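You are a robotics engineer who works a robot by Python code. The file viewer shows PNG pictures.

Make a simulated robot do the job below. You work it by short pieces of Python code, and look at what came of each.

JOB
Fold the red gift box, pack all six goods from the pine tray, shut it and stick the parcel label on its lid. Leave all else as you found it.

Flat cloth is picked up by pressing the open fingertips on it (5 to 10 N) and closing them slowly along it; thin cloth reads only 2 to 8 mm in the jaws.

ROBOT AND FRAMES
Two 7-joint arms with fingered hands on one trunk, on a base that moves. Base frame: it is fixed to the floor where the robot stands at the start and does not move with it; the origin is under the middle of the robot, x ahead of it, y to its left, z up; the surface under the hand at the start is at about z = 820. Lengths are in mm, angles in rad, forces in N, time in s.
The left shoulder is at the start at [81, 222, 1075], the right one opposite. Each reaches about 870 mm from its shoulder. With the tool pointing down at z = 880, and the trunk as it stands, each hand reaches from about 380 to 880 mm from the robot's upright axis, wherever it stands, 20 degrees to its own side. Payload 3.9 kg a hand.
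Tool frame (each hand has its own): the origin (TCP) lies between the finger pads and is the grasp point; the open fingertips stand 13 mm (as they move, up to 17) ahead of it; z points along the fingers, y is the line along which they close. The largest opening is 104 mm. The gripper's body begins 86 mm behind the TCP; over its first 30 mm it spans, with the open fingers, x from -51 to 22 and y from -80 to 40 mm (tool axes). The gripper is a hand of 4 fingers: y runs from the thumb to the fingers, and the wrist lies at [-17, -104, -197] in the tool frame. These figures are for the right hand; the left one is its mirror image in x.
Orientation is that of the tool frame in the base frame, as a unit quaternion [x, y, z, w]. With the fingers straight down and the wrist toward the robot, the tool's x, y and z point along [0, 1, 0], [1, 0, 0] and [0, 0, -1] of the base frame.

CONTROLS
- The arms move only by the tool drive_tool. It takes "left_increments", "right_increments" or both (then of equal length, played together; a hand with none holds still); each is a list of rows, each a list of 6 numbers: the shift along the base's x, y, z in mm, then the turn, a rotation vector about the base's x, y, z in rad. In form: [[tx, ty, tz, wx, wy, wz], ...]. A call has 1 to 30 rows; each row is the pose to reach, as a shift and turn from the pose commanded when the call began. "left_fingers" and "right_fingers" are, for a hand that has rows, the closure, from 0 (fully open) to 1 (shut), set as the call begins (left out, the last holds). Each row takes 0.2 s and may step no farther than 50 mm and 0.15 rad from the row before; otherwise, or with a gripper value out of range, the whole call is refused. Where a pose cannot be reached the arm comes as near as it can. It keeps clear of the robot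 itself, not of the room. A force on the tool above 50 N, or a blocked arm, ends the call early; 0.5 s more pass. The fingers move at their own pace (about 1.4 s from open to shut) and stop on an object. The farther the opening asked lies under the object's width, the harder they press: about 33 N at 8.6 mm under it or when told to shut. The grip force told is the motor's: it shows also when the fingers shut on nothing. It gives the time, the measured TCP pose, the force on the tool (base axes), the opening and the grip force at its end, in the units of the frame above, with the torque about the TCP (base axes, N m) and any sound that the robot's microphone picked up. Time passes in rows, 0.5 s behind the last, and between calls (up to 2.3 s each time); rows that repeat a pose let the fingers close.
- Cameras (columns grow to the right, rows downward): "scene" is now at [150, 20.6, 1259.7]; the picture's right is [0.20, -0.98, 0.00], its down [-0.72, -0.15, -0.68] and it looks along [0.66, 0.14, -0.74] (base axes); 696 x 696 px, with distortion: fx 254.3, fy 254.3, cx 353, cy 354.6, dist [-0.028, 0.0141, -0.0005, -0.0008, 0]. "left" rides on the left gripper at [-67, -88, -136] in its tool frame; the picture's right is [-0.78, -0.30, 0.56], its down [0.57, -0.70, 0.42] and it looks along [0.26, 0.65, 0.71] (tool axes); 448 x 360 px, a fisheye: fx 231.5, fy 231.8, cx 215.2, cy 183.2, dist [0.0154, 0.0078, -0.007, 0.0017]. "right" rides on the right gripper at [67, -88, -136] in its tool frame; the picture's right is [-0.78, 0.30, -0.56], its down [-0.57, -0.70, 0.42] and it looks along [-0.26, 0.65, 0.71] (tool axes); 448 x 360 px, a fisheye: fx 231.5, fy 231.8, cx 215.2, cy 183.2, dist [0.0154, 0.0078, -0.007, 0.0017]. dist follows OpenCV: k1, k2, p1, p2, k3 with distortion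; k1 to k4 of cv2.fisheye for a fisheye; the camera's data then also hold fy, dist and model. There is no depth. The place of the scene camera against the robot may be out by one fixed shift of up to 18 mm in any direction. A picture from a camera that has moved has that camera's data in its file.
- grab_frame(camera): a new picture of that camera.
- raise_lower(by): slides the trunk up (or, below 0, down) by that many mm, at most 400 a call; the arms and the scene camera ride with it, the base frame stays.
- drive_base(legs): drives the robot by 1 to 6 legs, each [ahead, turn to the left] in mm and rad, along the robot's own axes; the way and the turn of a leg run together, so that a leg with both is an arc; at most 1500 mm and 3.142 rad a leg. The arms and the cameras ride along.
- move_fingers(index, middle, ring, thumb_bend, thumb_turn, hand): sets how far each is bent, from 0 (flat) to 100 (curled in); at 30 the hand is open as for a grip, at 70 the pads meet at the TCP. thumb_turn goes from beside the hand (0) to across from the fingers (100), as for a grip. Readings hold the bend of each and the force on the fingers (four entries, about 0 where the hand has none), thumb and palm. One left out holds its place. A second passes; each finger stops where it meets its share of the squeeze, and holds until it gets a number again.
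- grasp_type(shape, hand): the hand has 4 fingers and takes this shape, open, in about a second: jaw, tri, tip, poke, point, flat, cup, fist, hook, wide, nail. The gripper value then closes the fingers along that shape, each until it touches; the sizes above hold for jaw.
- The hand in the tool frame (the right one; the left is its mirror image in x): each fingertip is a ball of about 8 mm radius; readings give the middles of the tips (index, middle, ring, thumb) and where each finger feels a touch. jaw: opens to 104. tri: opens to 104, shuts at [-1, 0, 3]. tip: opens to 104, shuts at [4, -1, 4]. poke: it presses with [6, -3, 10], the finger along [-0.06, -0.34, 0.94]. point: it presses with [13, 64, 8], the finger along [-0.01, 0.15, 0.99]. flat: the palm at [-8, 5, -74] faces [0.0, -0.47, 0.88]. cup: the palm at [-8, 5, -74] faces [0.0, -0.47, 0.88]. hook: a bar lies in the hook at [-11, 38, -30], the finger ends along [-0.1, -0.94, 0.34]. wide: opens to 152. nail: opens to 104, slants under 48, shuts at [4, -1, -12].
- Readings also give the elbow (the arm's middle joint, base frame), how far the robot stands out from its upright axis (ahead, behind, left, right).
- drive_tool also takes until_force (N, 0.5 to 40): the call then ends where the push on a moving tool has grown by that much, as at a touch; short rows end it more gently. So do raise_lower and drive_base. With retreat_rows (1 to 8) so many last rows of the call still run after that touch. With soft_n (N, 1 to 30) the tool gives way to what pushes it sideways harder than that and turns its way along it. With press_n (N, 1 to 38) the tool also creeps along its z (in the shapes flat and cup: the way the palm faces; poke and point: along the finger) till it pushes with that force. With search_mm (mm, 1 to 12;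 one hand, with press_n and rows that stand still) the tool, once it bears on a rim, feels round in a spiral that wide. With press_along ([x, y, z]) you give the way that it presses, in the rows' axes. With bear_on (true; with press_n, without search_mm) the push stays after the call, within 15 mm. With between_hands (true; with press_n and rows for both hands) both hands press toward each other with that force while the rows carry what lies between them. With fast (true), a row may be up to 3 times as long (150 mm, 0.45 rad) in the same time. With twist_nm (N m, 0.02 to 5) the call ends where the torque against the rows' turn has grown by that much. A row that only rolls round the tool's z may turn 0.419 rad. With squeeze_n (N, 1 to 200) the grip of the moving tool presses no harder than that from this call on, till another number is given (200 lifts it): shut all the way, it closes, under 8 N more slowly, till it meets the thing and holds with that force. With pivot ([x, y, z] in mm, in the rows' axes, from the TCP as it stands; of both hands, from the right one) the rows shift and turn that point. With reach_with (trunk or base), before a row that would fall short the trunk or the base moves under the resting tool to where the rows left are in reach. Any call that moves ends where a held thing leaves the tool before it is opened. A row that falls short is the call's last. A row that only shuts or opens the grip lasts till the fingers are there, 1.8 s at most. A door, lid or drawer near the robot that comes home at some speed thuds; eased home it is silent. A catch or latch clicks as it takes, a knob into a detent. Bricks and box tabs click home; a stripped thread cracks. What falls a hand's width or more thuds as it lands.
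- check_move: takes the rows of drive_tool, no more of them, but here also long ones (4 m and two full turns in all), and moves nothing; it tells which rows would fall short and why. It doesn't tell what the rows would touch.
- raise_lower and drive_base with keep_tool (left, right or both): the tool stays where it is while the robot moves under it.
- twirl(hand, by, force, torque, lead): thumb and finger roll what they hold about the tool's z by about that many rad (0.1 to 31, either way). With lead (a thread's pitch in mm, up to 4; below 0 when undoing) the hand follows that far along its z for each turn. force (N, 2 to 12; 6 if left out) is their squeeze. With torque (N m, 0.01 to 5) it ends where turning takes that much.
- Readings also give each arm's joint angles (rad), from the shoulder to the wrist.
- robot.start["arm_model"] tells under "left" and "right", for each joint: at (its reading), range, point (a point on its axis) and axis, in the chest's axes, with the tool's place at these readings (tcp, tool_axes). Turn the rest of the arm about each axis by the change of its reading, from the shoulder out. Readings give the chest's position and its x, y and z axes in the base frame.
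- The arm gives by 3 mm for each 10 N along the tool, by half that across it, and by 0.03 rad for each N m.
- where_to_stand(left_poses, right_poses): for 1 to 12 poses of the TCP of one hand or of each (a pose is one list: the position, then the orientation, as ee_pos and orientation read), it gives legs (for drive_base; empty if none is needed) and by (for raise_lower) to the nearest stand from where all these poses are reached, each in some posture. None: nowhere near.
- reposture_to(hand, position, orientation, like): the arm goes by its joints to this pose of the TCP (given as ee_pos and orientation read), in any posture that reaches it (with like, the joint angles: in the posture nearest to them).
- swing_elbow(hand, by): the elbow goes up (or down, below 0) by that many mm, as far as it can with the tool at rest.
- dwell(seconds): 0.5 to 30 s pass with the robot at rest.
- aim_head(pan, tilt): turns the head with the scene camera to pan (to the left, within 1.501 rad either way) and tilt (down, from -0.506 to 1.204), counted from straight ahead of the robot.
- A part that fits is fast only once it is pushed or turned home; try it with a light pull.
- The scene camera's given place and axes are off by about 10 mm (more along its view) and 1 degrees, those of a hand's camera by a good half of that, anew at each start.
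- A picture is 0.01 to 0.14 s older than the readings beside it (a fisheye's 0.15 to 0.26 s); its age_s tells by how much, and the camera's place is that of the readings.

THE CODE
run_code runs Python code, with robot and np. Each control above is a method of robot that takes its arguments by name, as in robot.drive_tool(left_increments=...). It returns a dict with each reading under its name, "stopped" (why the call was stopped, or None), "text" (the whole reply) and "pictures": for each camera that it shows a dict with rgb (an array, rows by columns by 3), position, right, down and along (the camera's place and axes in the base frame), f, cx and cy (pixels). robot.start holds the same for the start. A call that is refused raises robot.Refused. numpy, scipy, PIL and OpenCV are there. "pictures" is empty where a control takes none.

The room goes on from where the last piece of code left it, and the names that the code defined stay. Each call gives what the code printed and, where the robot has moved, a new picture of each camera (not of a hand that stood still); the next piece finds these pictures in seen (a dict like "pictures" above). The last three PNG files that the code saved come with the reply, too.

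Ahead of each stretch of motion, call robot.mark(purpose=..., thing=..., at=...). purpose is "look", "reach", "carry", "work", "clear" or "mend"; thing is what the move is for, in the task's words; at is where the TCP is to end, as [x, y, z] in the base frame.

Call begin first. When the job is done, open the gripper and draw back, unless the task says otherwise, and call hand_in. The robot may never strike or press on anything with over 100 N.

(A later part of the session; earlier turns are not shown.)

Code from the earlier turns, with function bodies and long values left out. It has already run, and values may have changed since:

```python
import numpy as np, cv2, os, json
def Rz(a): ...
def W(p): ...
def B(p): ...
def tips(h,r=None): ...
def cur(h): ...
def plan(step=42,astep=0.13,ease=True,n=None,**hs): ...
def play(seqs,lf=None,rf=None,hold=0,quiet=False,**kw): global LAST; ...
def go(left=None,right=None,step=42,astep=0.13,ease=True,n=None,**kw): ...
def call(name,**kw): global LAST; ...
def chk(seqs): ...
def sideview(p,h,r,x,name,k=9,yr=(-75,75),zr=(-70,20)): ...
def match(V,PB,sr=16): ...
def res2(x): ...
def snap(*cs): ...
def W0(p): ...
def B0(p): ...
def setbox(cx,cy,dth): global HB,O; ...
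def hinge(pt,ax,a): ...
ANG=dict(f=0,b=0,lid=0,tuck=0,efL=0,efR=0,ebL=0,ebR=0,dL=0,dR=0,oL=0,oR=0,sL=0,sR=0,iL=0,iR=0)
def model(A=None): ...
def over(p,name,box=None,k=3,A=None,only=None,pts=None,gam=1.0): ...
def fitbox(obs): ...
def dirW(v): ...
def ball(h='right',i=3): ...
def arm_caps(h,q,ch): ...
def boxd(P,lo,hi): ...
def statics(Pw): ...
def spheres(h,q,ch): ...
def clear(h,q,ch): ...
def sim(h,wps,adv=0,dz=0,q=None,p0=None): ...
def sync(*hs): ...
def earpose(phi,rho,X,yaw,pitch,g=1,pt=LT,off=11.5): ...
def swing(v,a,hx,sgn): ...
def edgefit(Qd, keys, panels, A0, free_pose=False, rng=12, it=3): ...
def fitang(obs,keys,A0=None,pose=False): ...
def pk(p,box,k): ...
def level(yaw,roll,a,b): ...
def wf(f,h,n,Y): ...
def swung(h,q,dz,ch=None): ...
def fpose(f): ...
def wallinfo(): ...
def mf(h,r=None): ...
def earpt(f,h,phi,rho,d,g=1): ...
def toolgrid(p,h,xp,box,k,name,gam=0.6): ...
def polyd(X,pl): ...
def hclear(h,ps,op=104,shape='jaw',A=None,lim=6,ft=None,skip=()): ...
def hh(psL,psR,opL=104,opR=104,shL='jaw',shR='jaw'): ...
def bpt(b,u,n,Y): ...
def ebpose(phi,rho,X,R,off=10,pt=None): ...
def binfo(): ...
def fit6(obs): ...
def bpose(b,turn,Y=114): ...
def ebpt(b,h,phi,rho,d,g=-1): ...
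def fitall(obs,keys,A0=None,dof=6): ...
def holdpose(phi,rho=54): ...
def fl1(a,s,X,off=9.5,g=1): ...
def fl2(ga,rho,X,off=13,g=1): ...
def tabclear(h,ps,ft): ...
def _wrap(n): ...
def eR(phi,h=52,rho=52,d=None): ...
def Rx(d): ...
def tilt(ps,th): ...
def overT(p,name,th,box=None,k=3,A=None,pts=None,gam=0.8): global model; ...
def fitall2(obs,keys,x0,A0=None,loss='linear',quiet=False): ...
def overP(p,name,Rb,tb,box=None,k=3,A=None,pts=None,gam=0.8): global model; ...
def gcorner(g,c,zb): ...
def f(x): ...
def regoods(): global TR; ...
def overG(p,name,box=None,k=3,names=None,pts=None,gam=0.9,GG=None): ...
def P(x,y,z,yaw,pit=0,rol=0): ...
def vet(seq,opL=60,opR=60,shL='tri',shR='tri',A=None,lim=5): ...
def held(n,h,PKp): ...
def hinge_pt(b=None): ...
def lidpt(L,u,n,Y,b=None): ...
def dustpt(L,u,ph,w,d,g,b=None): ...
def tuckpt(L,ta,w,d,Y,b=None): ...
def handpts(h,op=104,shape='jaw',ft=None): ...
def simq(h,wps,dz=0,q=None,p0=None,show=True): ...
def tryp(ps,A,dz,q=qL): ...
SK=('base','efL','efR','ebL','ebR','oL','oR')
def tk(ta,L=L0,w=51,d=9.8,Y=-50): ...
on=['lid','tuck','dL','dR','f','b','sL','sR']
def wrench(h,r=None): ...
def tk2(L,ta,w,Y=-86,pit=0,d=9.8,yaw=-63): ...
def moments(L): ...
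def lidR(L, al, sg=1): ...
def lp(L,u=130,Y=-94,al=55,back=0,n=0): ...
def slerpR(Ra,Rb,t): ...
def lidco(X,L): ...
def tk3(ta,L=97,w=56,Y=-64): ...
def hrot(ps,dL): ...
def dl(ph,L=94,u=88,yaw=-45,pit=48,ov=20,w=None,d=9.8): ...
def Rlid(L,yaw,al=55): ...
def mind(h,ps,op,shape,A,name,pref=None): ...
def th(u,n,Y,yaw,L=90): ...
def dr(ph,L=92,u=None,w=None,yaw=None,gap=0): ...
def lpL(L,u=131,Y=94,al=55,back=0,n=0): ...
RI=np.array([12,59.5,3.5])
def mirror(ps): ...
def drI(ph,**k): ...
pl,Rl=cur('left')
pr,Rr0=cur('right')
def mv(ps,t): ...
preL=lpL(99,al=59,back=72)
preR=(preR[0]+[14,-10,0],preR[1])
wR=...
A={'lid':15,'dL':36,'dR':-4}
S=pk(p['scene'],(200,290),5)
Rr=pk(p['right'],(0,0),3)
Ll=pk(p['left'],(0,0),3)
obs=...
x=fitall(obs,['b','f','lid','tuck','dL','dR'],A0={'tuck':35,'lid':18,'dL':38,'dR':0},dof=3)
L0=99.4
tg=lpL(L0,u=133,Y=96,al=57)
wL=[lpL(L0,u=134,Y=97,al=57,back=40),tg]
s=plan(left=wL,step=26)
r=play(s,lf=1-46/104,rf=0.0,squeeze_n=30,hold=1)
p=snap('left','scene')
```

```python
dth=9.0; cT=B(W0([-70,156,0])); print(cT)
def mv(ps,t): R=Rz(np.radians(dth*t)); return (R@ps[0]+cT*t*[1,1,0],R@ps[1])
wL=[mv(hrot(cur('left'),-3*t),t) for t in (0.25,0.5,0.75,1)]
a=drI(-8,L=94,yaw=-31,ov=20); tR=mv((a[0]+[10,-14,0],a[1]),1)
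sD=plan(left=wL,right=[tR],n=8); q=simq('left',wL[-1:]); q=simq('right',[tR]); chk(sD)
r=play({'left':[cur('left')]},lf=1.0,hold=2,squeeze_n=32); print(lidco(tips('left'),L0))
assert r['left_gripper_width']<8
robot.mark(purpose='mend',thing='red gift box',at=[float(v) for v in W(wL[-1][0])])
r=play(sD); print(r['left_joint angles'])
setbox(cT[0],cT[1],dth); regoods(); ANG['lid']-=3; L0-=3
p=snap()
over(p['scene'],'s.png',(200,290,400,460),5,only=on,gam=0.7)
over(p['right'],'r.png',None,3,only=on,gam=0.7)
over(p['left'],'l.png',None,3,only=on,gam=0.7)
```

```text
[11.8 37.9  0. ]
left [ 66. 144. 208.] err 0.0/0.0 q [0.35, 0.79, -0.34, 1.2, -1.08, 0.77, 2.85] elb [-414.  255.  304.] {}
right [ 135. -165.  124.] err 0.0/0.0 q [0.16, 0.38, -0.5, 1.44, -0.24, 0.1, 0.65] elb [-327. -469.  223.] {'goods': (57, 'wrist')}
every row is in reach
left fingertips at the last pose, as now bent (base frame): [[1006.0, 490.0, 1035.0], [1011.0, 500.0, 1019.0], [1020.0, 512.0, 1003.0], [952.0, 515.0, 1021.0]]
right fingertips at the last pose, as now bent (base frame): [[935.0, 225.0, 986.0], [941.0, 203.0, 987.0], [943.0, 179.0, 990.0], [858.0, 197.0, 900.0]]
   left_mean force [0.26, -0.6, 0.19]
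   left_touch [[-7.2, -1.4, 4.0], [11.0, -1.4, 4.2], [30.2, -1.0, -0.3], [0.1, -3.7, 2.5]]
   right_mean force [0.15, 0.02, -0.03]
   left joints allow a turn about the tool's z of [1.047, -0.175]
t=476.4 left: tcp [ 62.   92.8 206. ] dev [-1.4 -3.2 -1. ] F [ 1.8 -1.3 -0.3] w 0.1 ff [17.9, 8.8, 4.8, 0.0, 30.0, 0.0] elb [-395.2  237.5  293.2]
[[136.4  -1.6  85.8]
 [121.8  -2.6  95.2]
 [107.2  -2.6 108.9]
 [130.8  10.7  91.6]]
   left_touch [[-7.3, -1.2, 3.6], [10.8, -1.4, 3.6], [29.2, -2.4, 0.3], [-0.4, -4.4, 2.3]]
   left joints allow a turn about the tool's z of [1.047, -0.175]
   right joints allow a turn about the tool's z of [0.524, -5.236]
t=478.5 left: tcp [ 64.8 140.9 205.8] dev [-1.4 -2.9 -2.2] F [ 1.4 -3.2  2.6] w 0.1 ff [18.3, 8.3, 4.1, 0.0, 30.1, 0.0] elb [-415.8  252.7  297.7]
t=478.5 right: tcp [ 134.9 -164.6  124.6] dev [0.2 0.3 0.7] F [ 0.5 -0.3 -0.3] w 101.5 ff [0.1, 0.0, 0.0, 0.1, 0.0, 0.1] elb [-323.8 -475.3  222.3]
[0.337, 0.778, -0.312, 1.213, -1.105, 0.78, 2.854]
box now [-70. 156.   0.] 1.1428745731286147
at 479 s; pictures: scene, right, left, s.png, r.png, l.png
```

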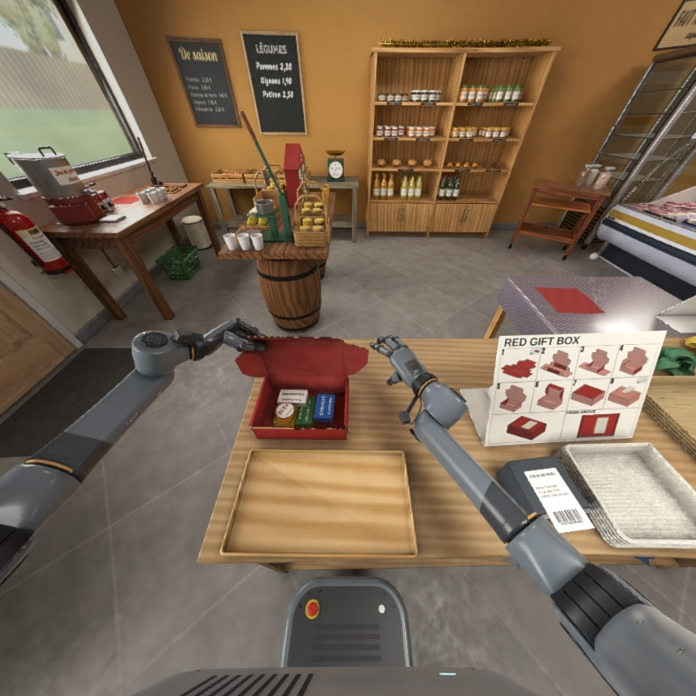

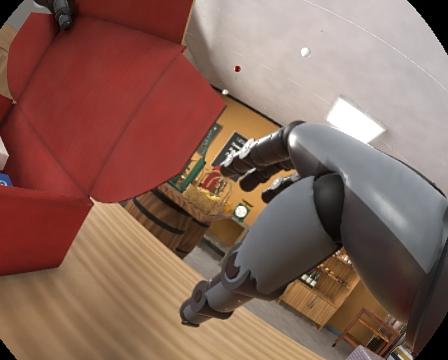

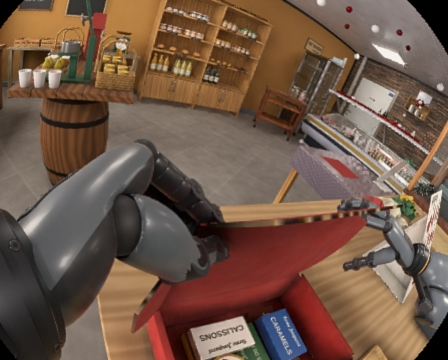

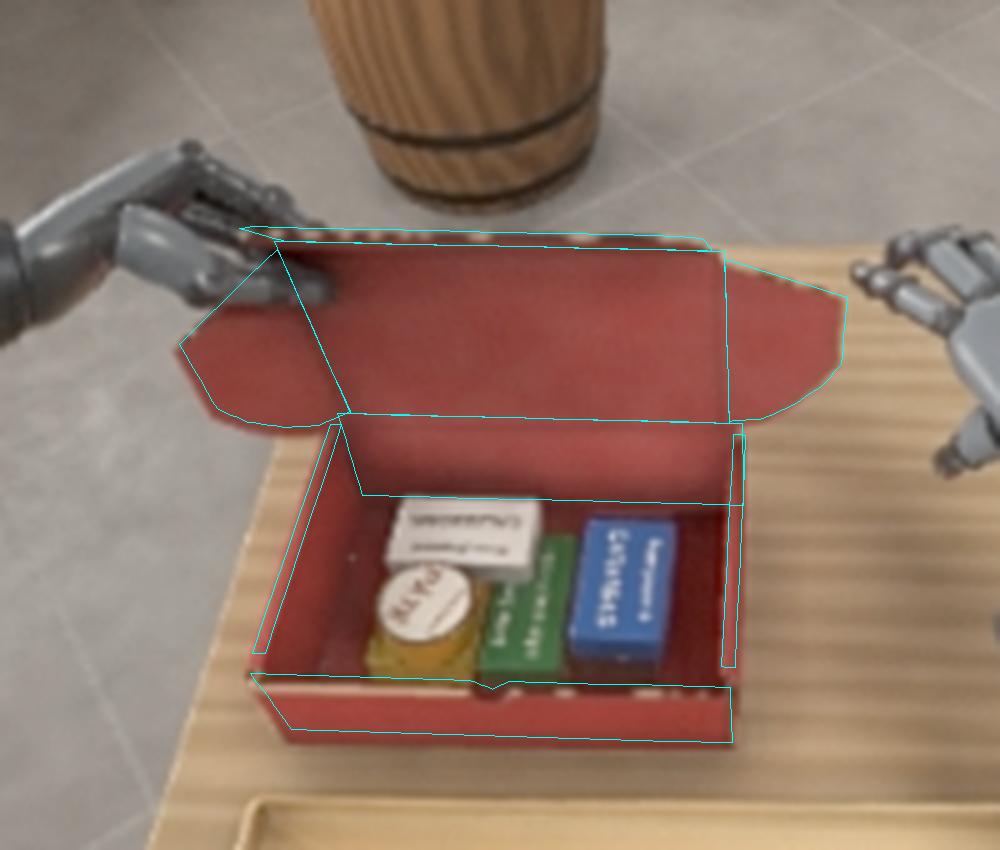

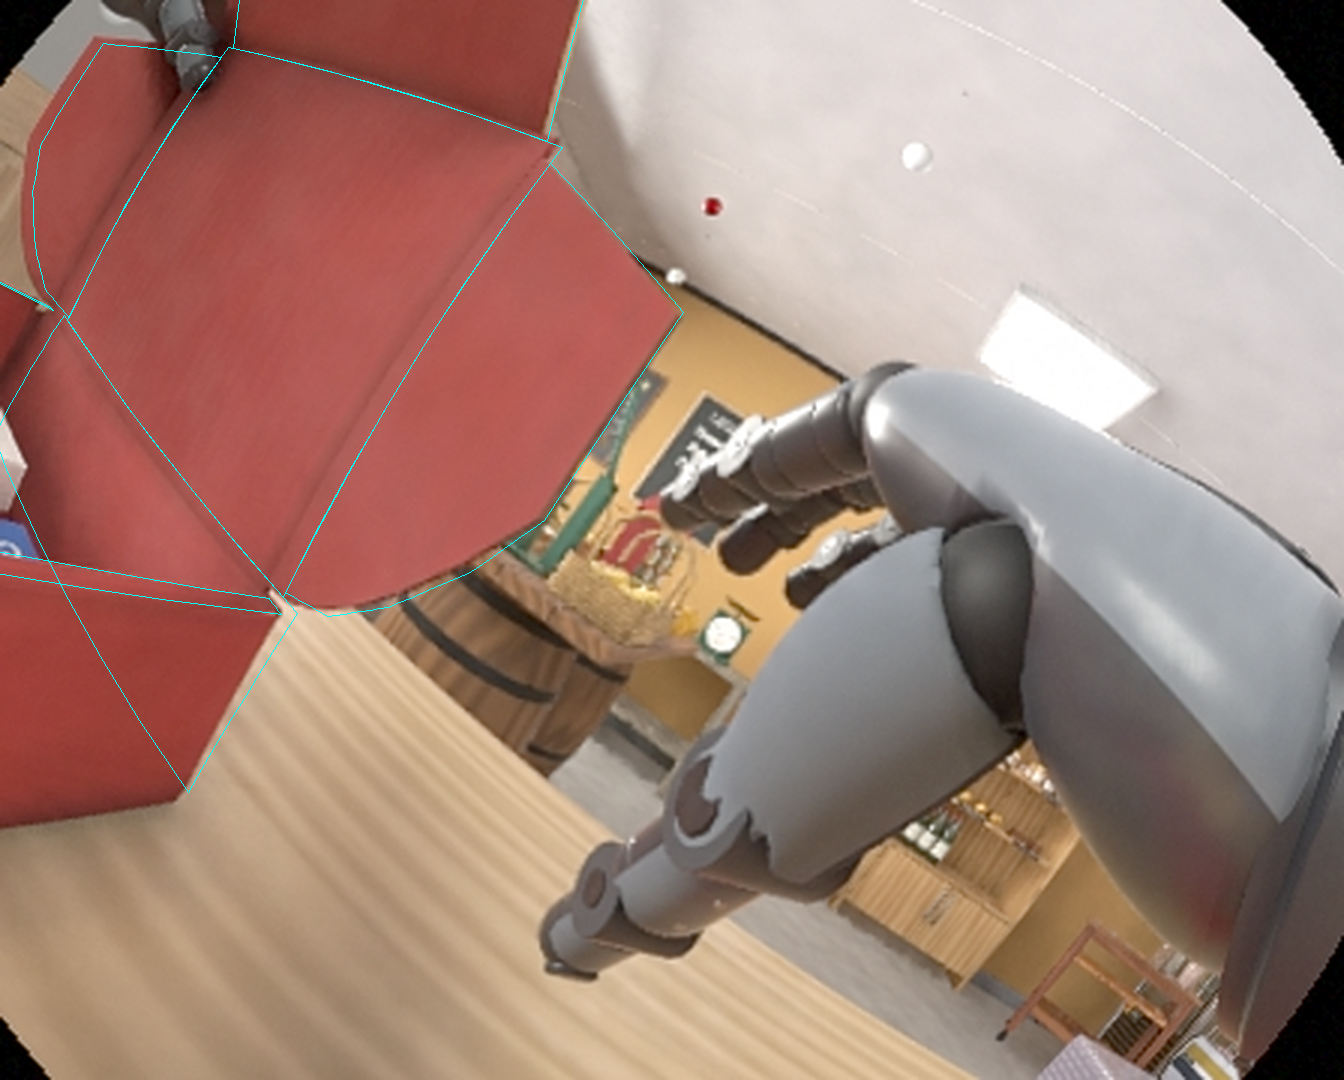

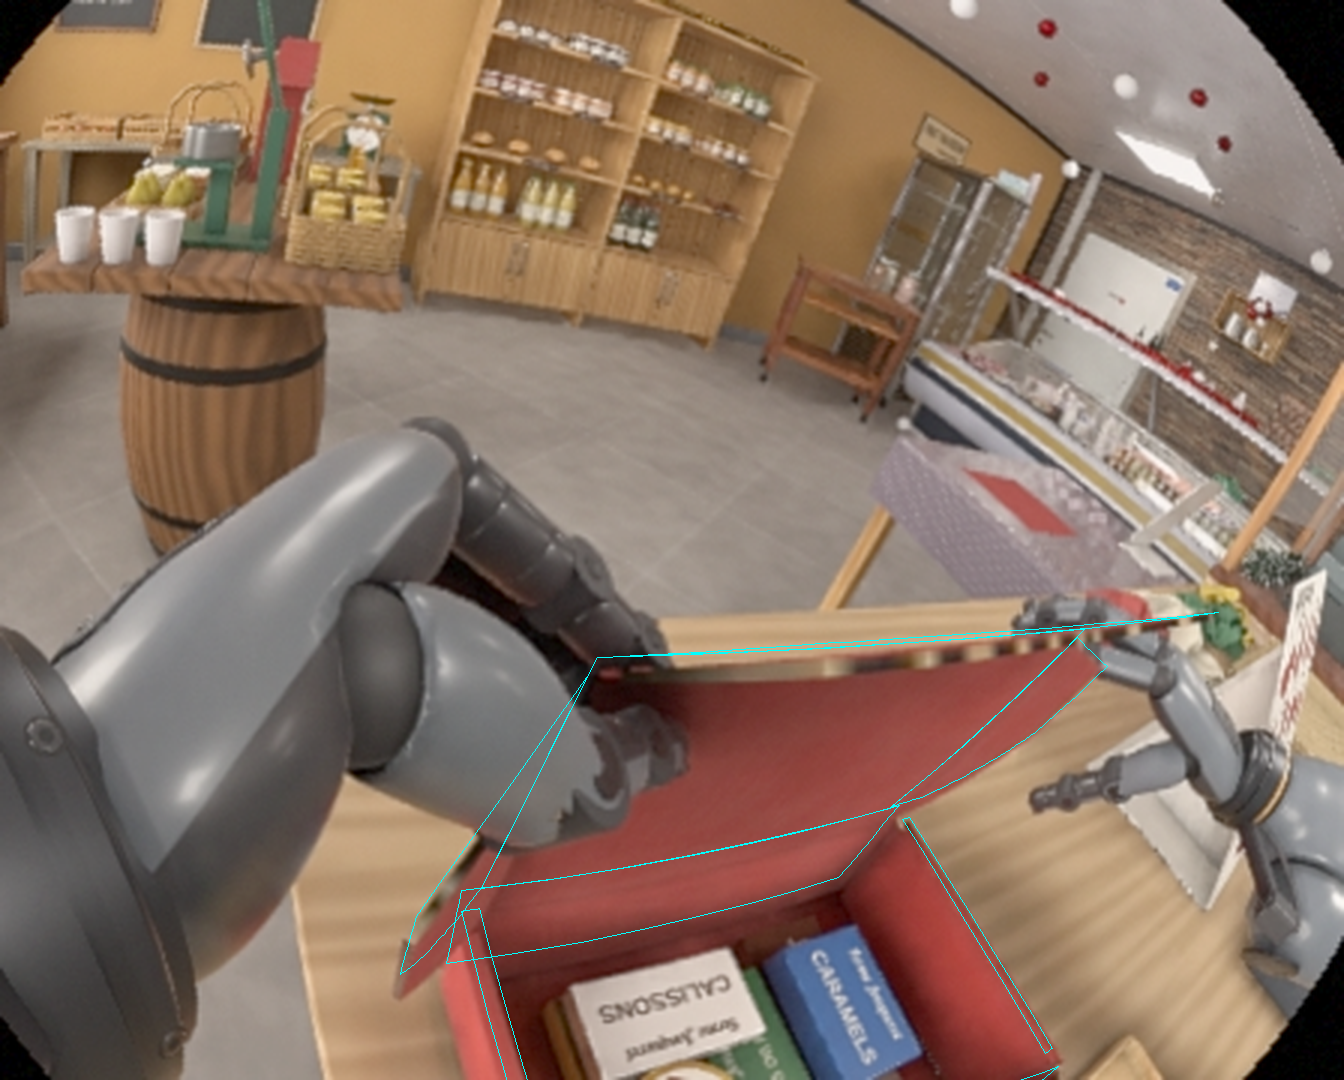

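```python
S=pk(p['scene'],(200,290),5); Rr=pk(p['right'],(0,0),3); Ll=pk(p['left'],(0,0),3)
obs=[S(732,696)+('f',1),S(254,690)+('f',5),S(734,748)+('f',0),S(288,743)+('f',6),S(490,700)+('f',3),S(847,297)+('dR',5),S(175,347)+('dL',5),
     Rr(556,143)+('lid',1),Rr(679,312)+('dR',5),Rr(535,522)+('dR',4),Rr(272,592)+('lid',0),Rr(176,800)+('b',0),Rr(95,37)+('dL',5),
     Ll(600,672)+('lid',2),Ll(1216,618)+('tuck',2),Ll(1060,1065)+('f',1),Ll(897,815)+('lid',0)]
x=fitall(obs,['b','f','lid','tuck','dL','dR'],dof=3)
setbox(x[0],x[1],x[2]); regoods(); ANG.update(b=x[3],f=x[4],lid=x[5]); L0=x[3]+x[5]
print(L0,lidco(tips('left'),L0),lidco(tips('right'),L0)[0])
wR=[drI(-3,L=L0,yaw=-31,ov=19),drI(6,L=L0,yaw=-31,ov=19),drI(20,L=L0,yaw=-31,ov=19),drI(34,L=L0,yaw=-31,ov=19),drI(48,L=L0,yaw=-32,ov=18)]
for ps,ph in zip(wR,(4,6,20,34,48)): print((ps[0]+ps[1]@RI).round(),hclear('right',ps,102,'jaw',A={'dR':ph},lim=6,skip=SK))
if abs(L0-95)<5:
    robot.mark(purpose='work',thing='right dust flap of the lid',at=[float(v) for v in W(drI(90,L=L0,yaw=-45)[0])])
    r=go(right=wR,step=22); moments(L0); print(lidco(tips('right'),L0)[0])
    p=snap()
    A={'dR':47}
    over(p['scene'],'s.png',(200,290,400,460),5,A=A,only=on,gam=0.7)
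    over(p['right'],'r.png',None,3,A=A,only=on,gam=0.7)
```

```text
pose [-6.8 -0.1  0.9] {'b': 85.1, 'f': 86.8, 'lid': 10.2, 'tuck': 38.2, 'dL': 45.0, 'dR': 4.4} 
res [[0.2, -0.8], [-0.9, -1.0], [0.1, 0.6], [0.3, 0.4], [0.8, -0.5], [-0.3, 0.1], [-0.4, 0.7], [0.9, 0.2], [0.3, -0.6], [0.9, -1.2], [0.1, 0.6], [-0.0, -2.8], [0.8, -0.3], [-0.1, -0.0], [1.8, -0.1], [0.7, 1.5], [-1.9, -0.3]]
box now [-76.8 155.8   0. ] 2.0720419485477346
95.31359251119207 [[134.4  -6.3  85.1]
 [120.   -6.9  94.6]
 [105.4  -7.2 107.3]
 [128.9   6.6  91.1]] [  85.9  -44.7 -189.2]
[ 103. -175.  166.] {'idx1-dR': 4, 'idx2-dR': 4}
[  93. -174.  165.] {'idx1-dR': 2, 'idx2-dR': 0, 'idx3-dR': 4}
[  78. -171.  163.] {'idx1-dR': 2, 'idx2-dR': 0, 'idx3-dR': 4}
[  64. -164.  162.] {'idx1-dR': 2, 'idx2-dR': 0, 'idx3-dR': 4}
[  52. -154.  161.] {'idx1-dR': 2, 'idx2-dR': 0, 'idx3-dR': 2, 'idxT-dR': 3}
   left_touch [[-6.7, -1.0, 2.6], [10.7, -1.3, 3.3], [30.5, -2.5, 0.0], [-0.7, -4.1, 1.6]]
   right_touch [[18.1, 51.8, -13.4], None, None, None]
   right joints allow a turn about the tool's z of [0.524, -5.411]
t=480.0 right: tcp [  20.7 -187.5  121. ] dev [-1.6 -0.9  2. ] F [ 0.3 -2.7  1. ] w 103.8 ff [2.5, 0.0, 0.0, 0.1, 0.1, 0.0] elb [-475.  -436.4  211.5]
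left F on card [ 0.2 -1.1 -2.5] hinge -59 crease -71 yaw -29
right F on card [-0.3  2.7 -1. ] hinge 105 crease 53 yaw 98
[  90.5   28.5 -155.1]
at 480 s; pictures: scene, right, s.png, r.png
```

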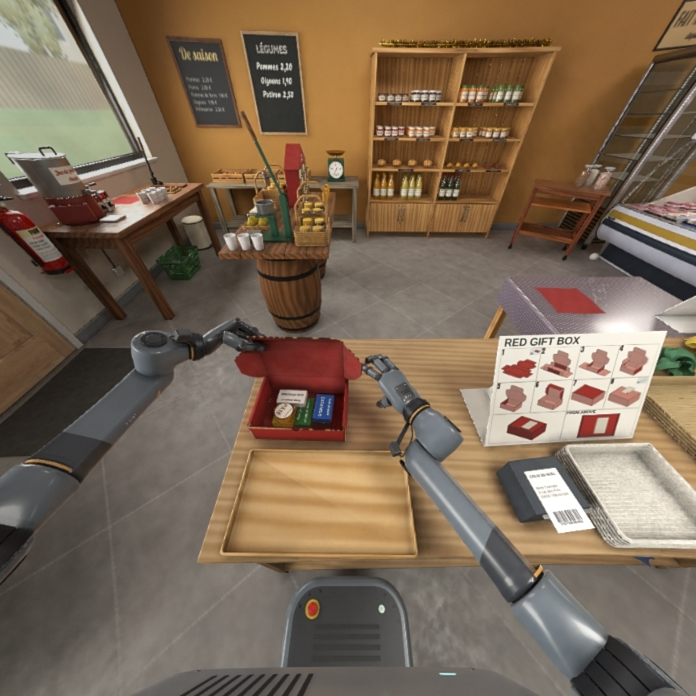

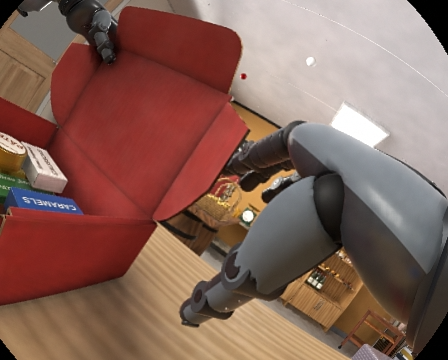

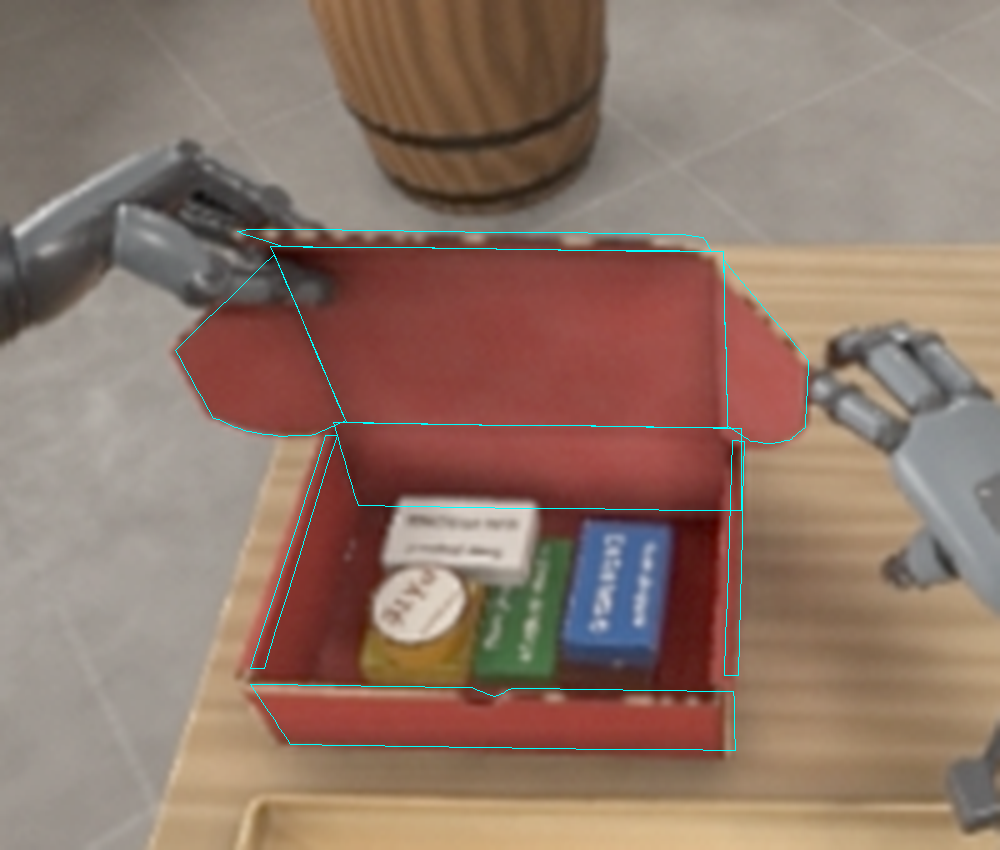

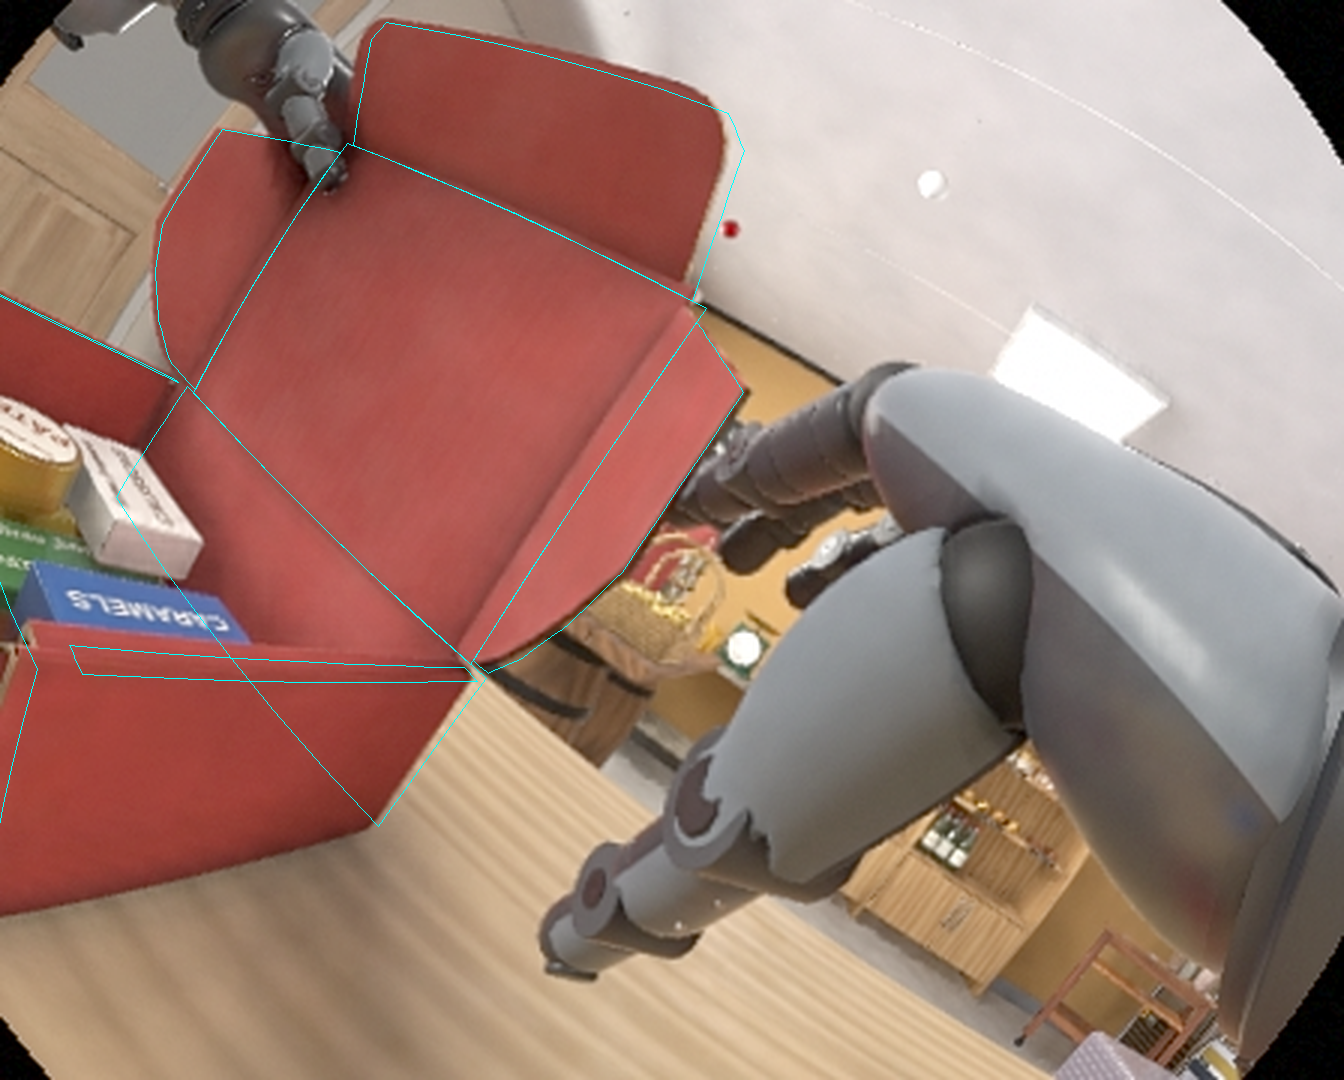

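```python
setbox(-2,4,-0.7); regoods()
RI=np.array([11.5,58.5,3.5])
wR=[drI(60,L=L0,u=92,yaw=-36,pit=46,w=47),drI(75,L=L0,u=98,yaw=-43,pit=42,w=48),drI(92,L=L0,u=104,yaw=-50,pit=38,w=48,d=9.3)]
r=go(right=wR,step=20); moments(L0); print(lidco(tips('right'),L0)[0],r['right_fingertips'][0])
p=snap()
A={'dR':90}
over(p['scene'],'s.png',(200,290,400,460),5,A=A,only=on,gam=0.7)
over(p['right'],'r.png',None,3,A=A,only=on,gam=0.7)
over(p['left'],'l.png',None,3,A=A,only=on,gam=0.7)
```

```text
box now [-78.9 159.7   0. ] 1.3720419485477338
   left_touch [[-6.8, -1.1, 2.8], [11.0, -1.2, 2.9], [29.7, -1.3, -0.1], [0.0, -3.8, 2.6]]
   right_touch [[17.3, 66.3, 7.1], None, None, None]
   right joints allow a turn about the tool's z of [1.396, -5.061]
t=481.5 right: tcp [   6.6 -168.2  141. ] dev [ 0.3 -2.3  0.1] F [ 0.6 -3.3 -2.4] w 103.7 ff [3.0, 0.0, 0.1, 0.0, 0.0, 0.0] elb [-377.2 -552.1  294.1]
left F on card [-1.5 -2.2 -0.9] hinge 114 crease -123 yaw 72
right F on card [-0.6  3.3  2.4] hinge -123 crease -182 yaw -10
[ 103.8   48.9 -124.4] [12.0, 57.9, 2.6]
at 481 s; pictures: scene, right, s.png, r.png, l.png
```

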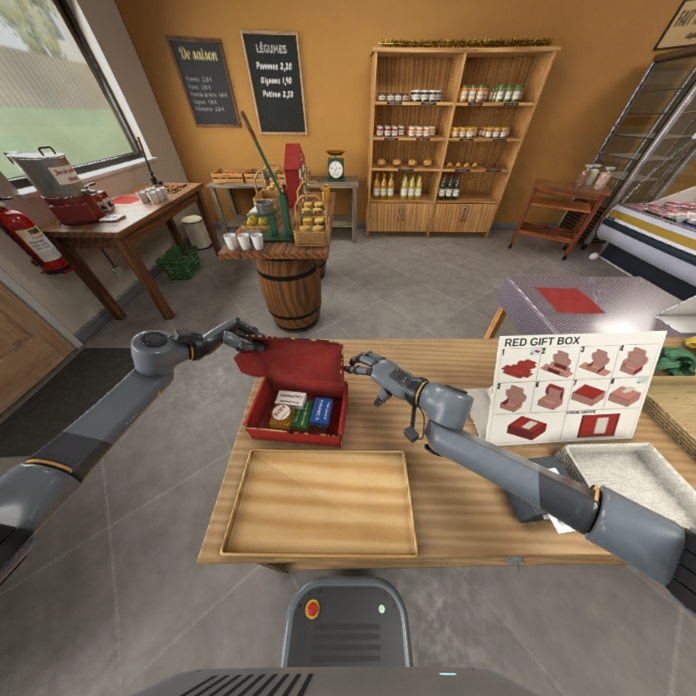

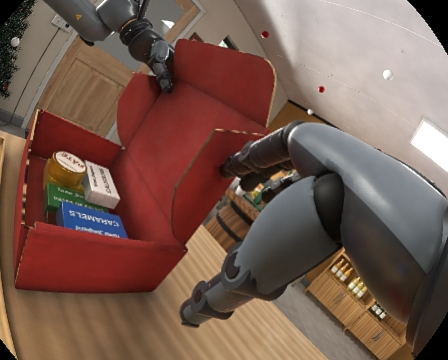

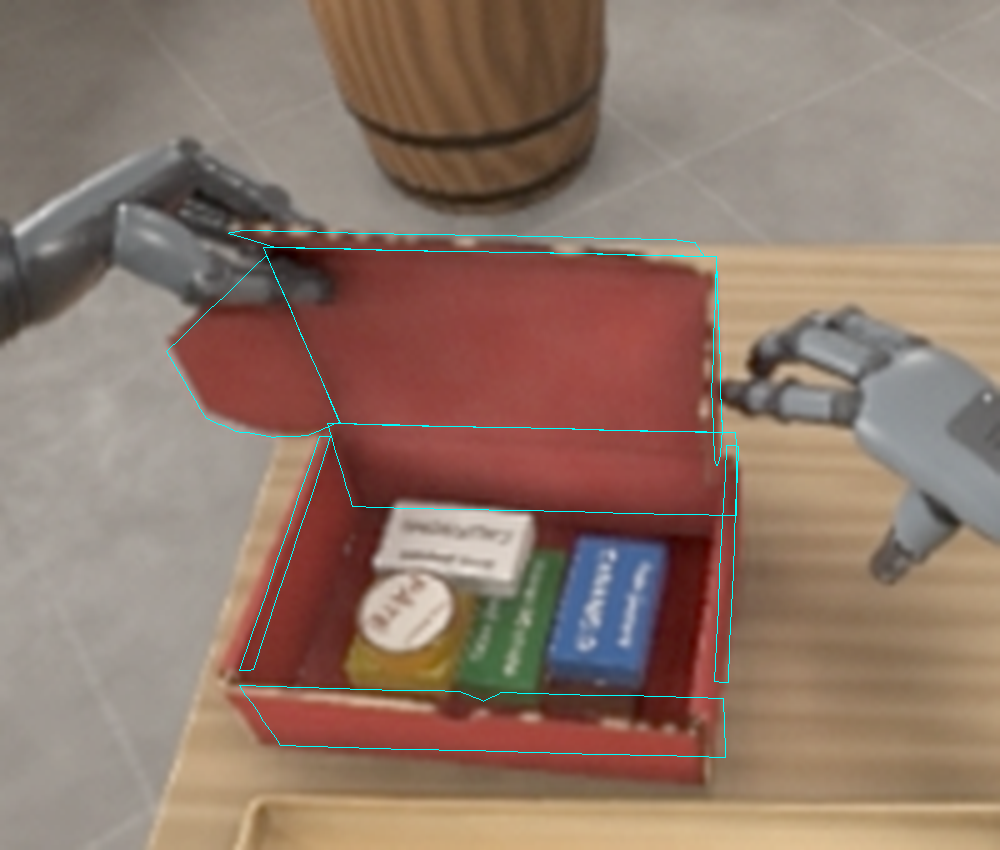

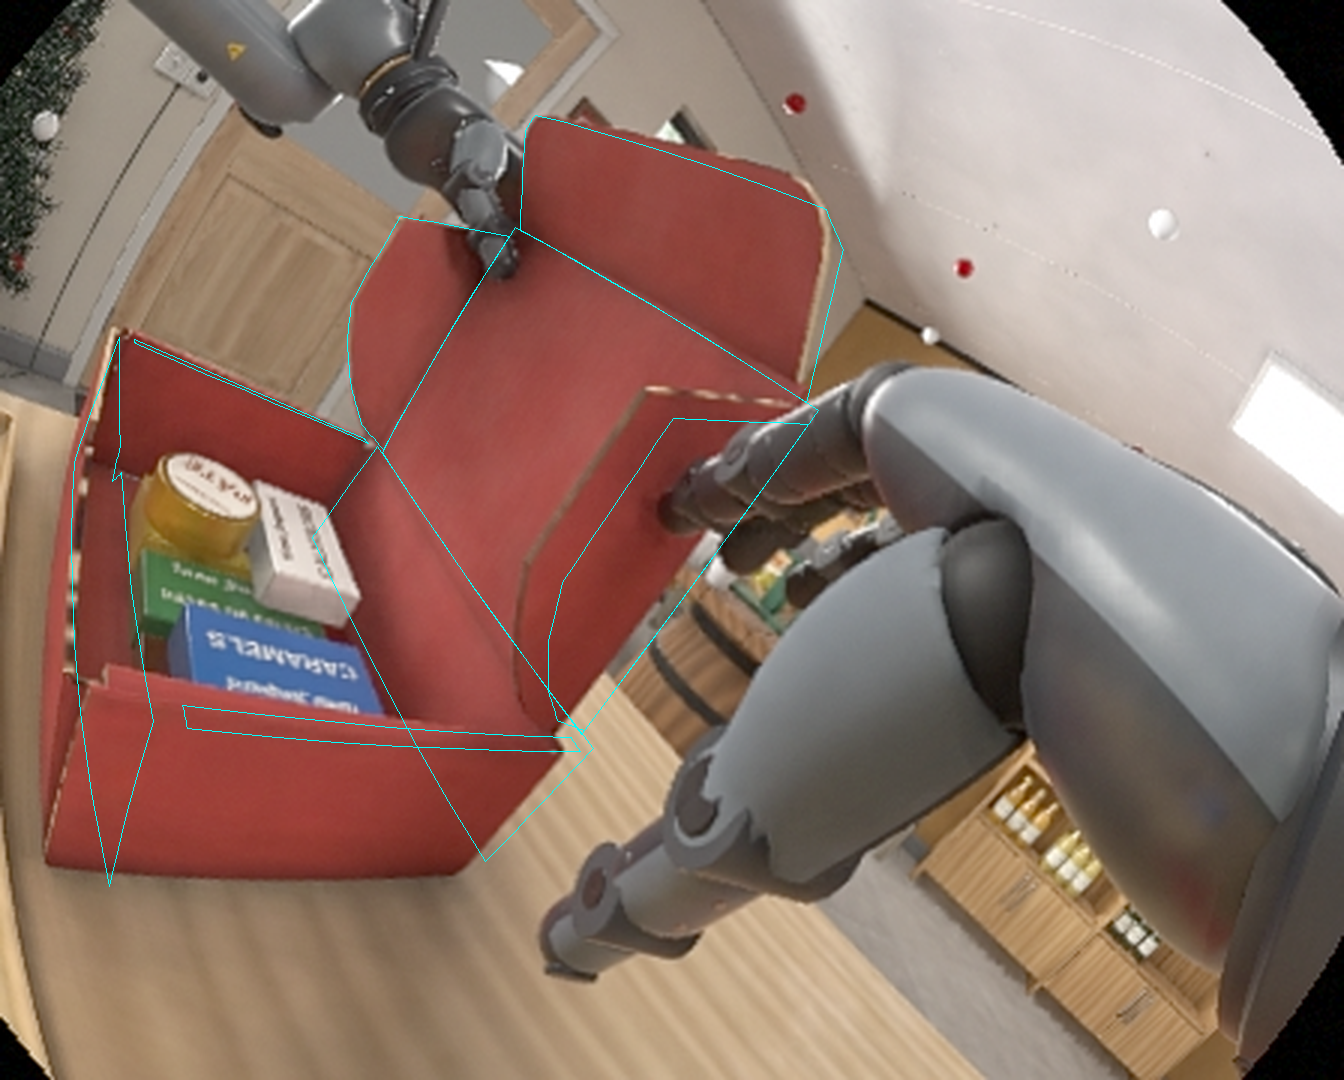

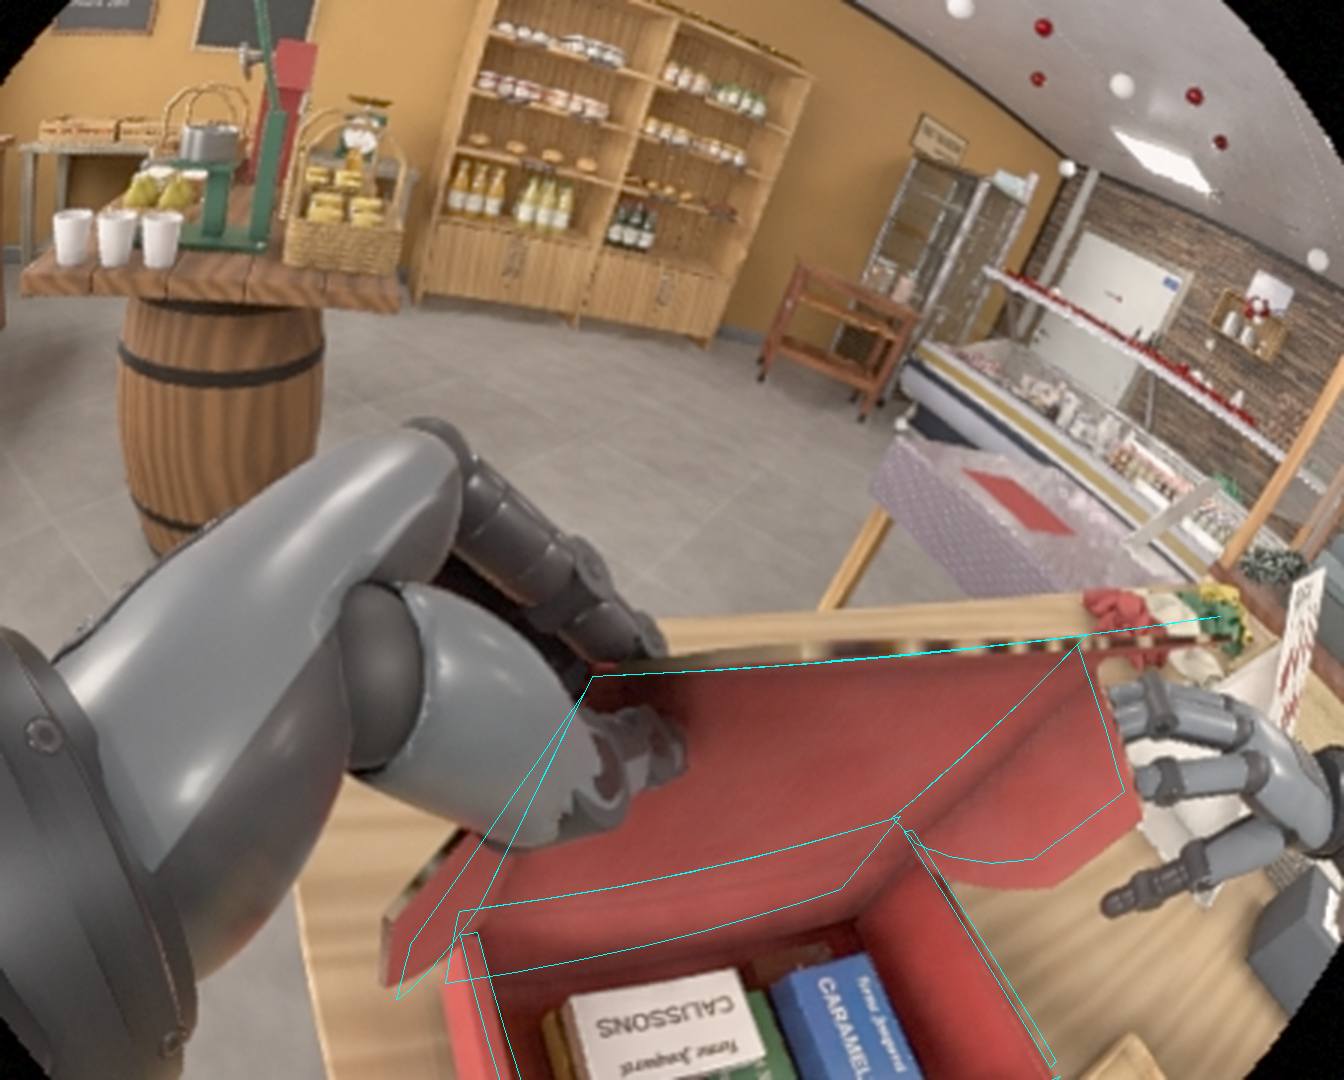

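```python
S=pk(p['scene'],(200,290),5); Rr=pk(p['right'],(0,0),3); Ll=pk(p['left'],(0,0),3)
obs=[S(706,730)+('f',1),S(226,686)+('f',5),S(707,783)+('f',0),S(262,742)+('f',6),S(456,716)+('f',3),S(168,342)+('dL',5),
     Rr(646,388)+('dR',5),Rr(524,565)+('dR',4),Rr(72,678)+('f',1),Rr(47,863)+('f',0),Rr(455,873)+('b',0),Rr(400,216)+('dL',5),Rr(116,330)+('f',5),Rr(378,447)+('lid',3),
     Ll(592,663)+('lid',2),Ll(1224,643)+('tuck',2),Ll(1141,817)+('dR',5),Ll(1052,886)+('dR',4)]
x=fitall(obs,['b','f','lid','tuck','dL','dR'],A0={'dR':90},dof=3)
setbox(x[0],x[1],x[2]); regoods(); ANG.update(b=x[3],f=x[4],lid=x[5],dR=x[8]); L0=x[3]+x[5]
print(L0,lidco(tips('left'),L0),lidco(tips('right'),L0)[0])
dth=4.0; cT=np.array([28,4,0.])
def mv(ps,t): R=Rz(np.radians(dth*t)); return (R@ps[0]+cT*t*[1,1,0],R@ps[1])
a=mv(cur('right'),1); a=(a[0]+[0,0,-3],a[1])
sD=plan(left=[mv(cur('left'),1)],right=[a],n=5); q=simq('left',[mv(cur('left'),1)])
robot.mark(purpose='mend',thing='red gift box',at=[float(v) for v in W(sD['left'][-1][0])])
r=play(sD)
setbox(cT[0],cT[1],dth); regoods(); moments(L0)
p=snap()
over(p['scene'],'s.png',(200,290,400,460),5,only=on,gam=0.7)
over(p['right'],'r.png',None,3,only=on,gam=0.7)
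over(p['left'],'l.png',None,3,only=on,gam=0.7)
```

```text
pose [-9.9  4.  -3.9] {'b': 84.8, 'f': 86.3, 'lid': 8.9, 'tuck': 39.2, 'dL': 48.5, 'dR': 89.8} 
res [[-1.0, 0.5], [-1.3, 0.7], [-0.2, 1.1], [0.2, 1.2], [1.0, 0.7], [0.2, 0.8], [-0.1, -0.1], [1.0, -1.2], [0.9, 0.3], [0.3, -2.0], [0.3, -1.7], [1.8, 0.3], [0.1, -0.3], [0.8, 2.0], [0.7, 1.0], [6.0, -0.1], [0.9, -0.7], [-0.4, -0.4]]
box now [-88.9 163.5   0. ] -2.4793408166895077
93.67561805751596 [[135.3  -5.8  84.2]
 [120.8  -7.1  94.3]
 [106.4  -5.8 108.4]
 [129.2   6.3  89.7]] [ 101.2   33.8 -125.6]
left [105. 103. 208.] err 0.0/0.0 q [0.38, 0.76, -0.32, 1.16, -1.12, 0.73, 2.88] elb [-374.  244.  303.] {}
   left_touch [[-7.9, 0.3, 2.5], [11.5, -1.6, 2.7], [28.7, -2.6, -0.8], [-0.8, -4.0, 3.1]]
   right_touch [[17.8, 58.4, 11.1], None, None, None]
   left joints allow a turn about the tool's z of [1.047, 0.0]
   right joints allow a turn about the tool's z of [1.745, -4.887]
t=483.1 left: tcp [102.5 100.7 207. ] dev [-2.2 -2.5 -1. ] F [-1.6  0.4  0.3] w 0.1 ff [18.8, 7.4, 3.4, 0.0, 31.2, 0.1] elb [-373.5  244.4  300.8]
t=483.1 right: tcp [  65.6 -164.5  142.1] dev [-1.6 -2.4  4.2] F [ 0.7 -2.1  0.8] w 100.3 ff [2.1, 0.0, 0.1, 0.1, 0.0, 0.0] elb [-280.8 -564.8  316.2]
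box now [-60.8 166.3   0. ] 1.5206591833104914
left F on card [ 1.6 -0.5 -0.3] hinge -209 crease 27 yaw -114
right F on card [-0.5  2.1 -0.8] hinge 59 crease -29 yaw -4
at 483 s; pictures: scene, right, left, s.png, r.png, l.png
```

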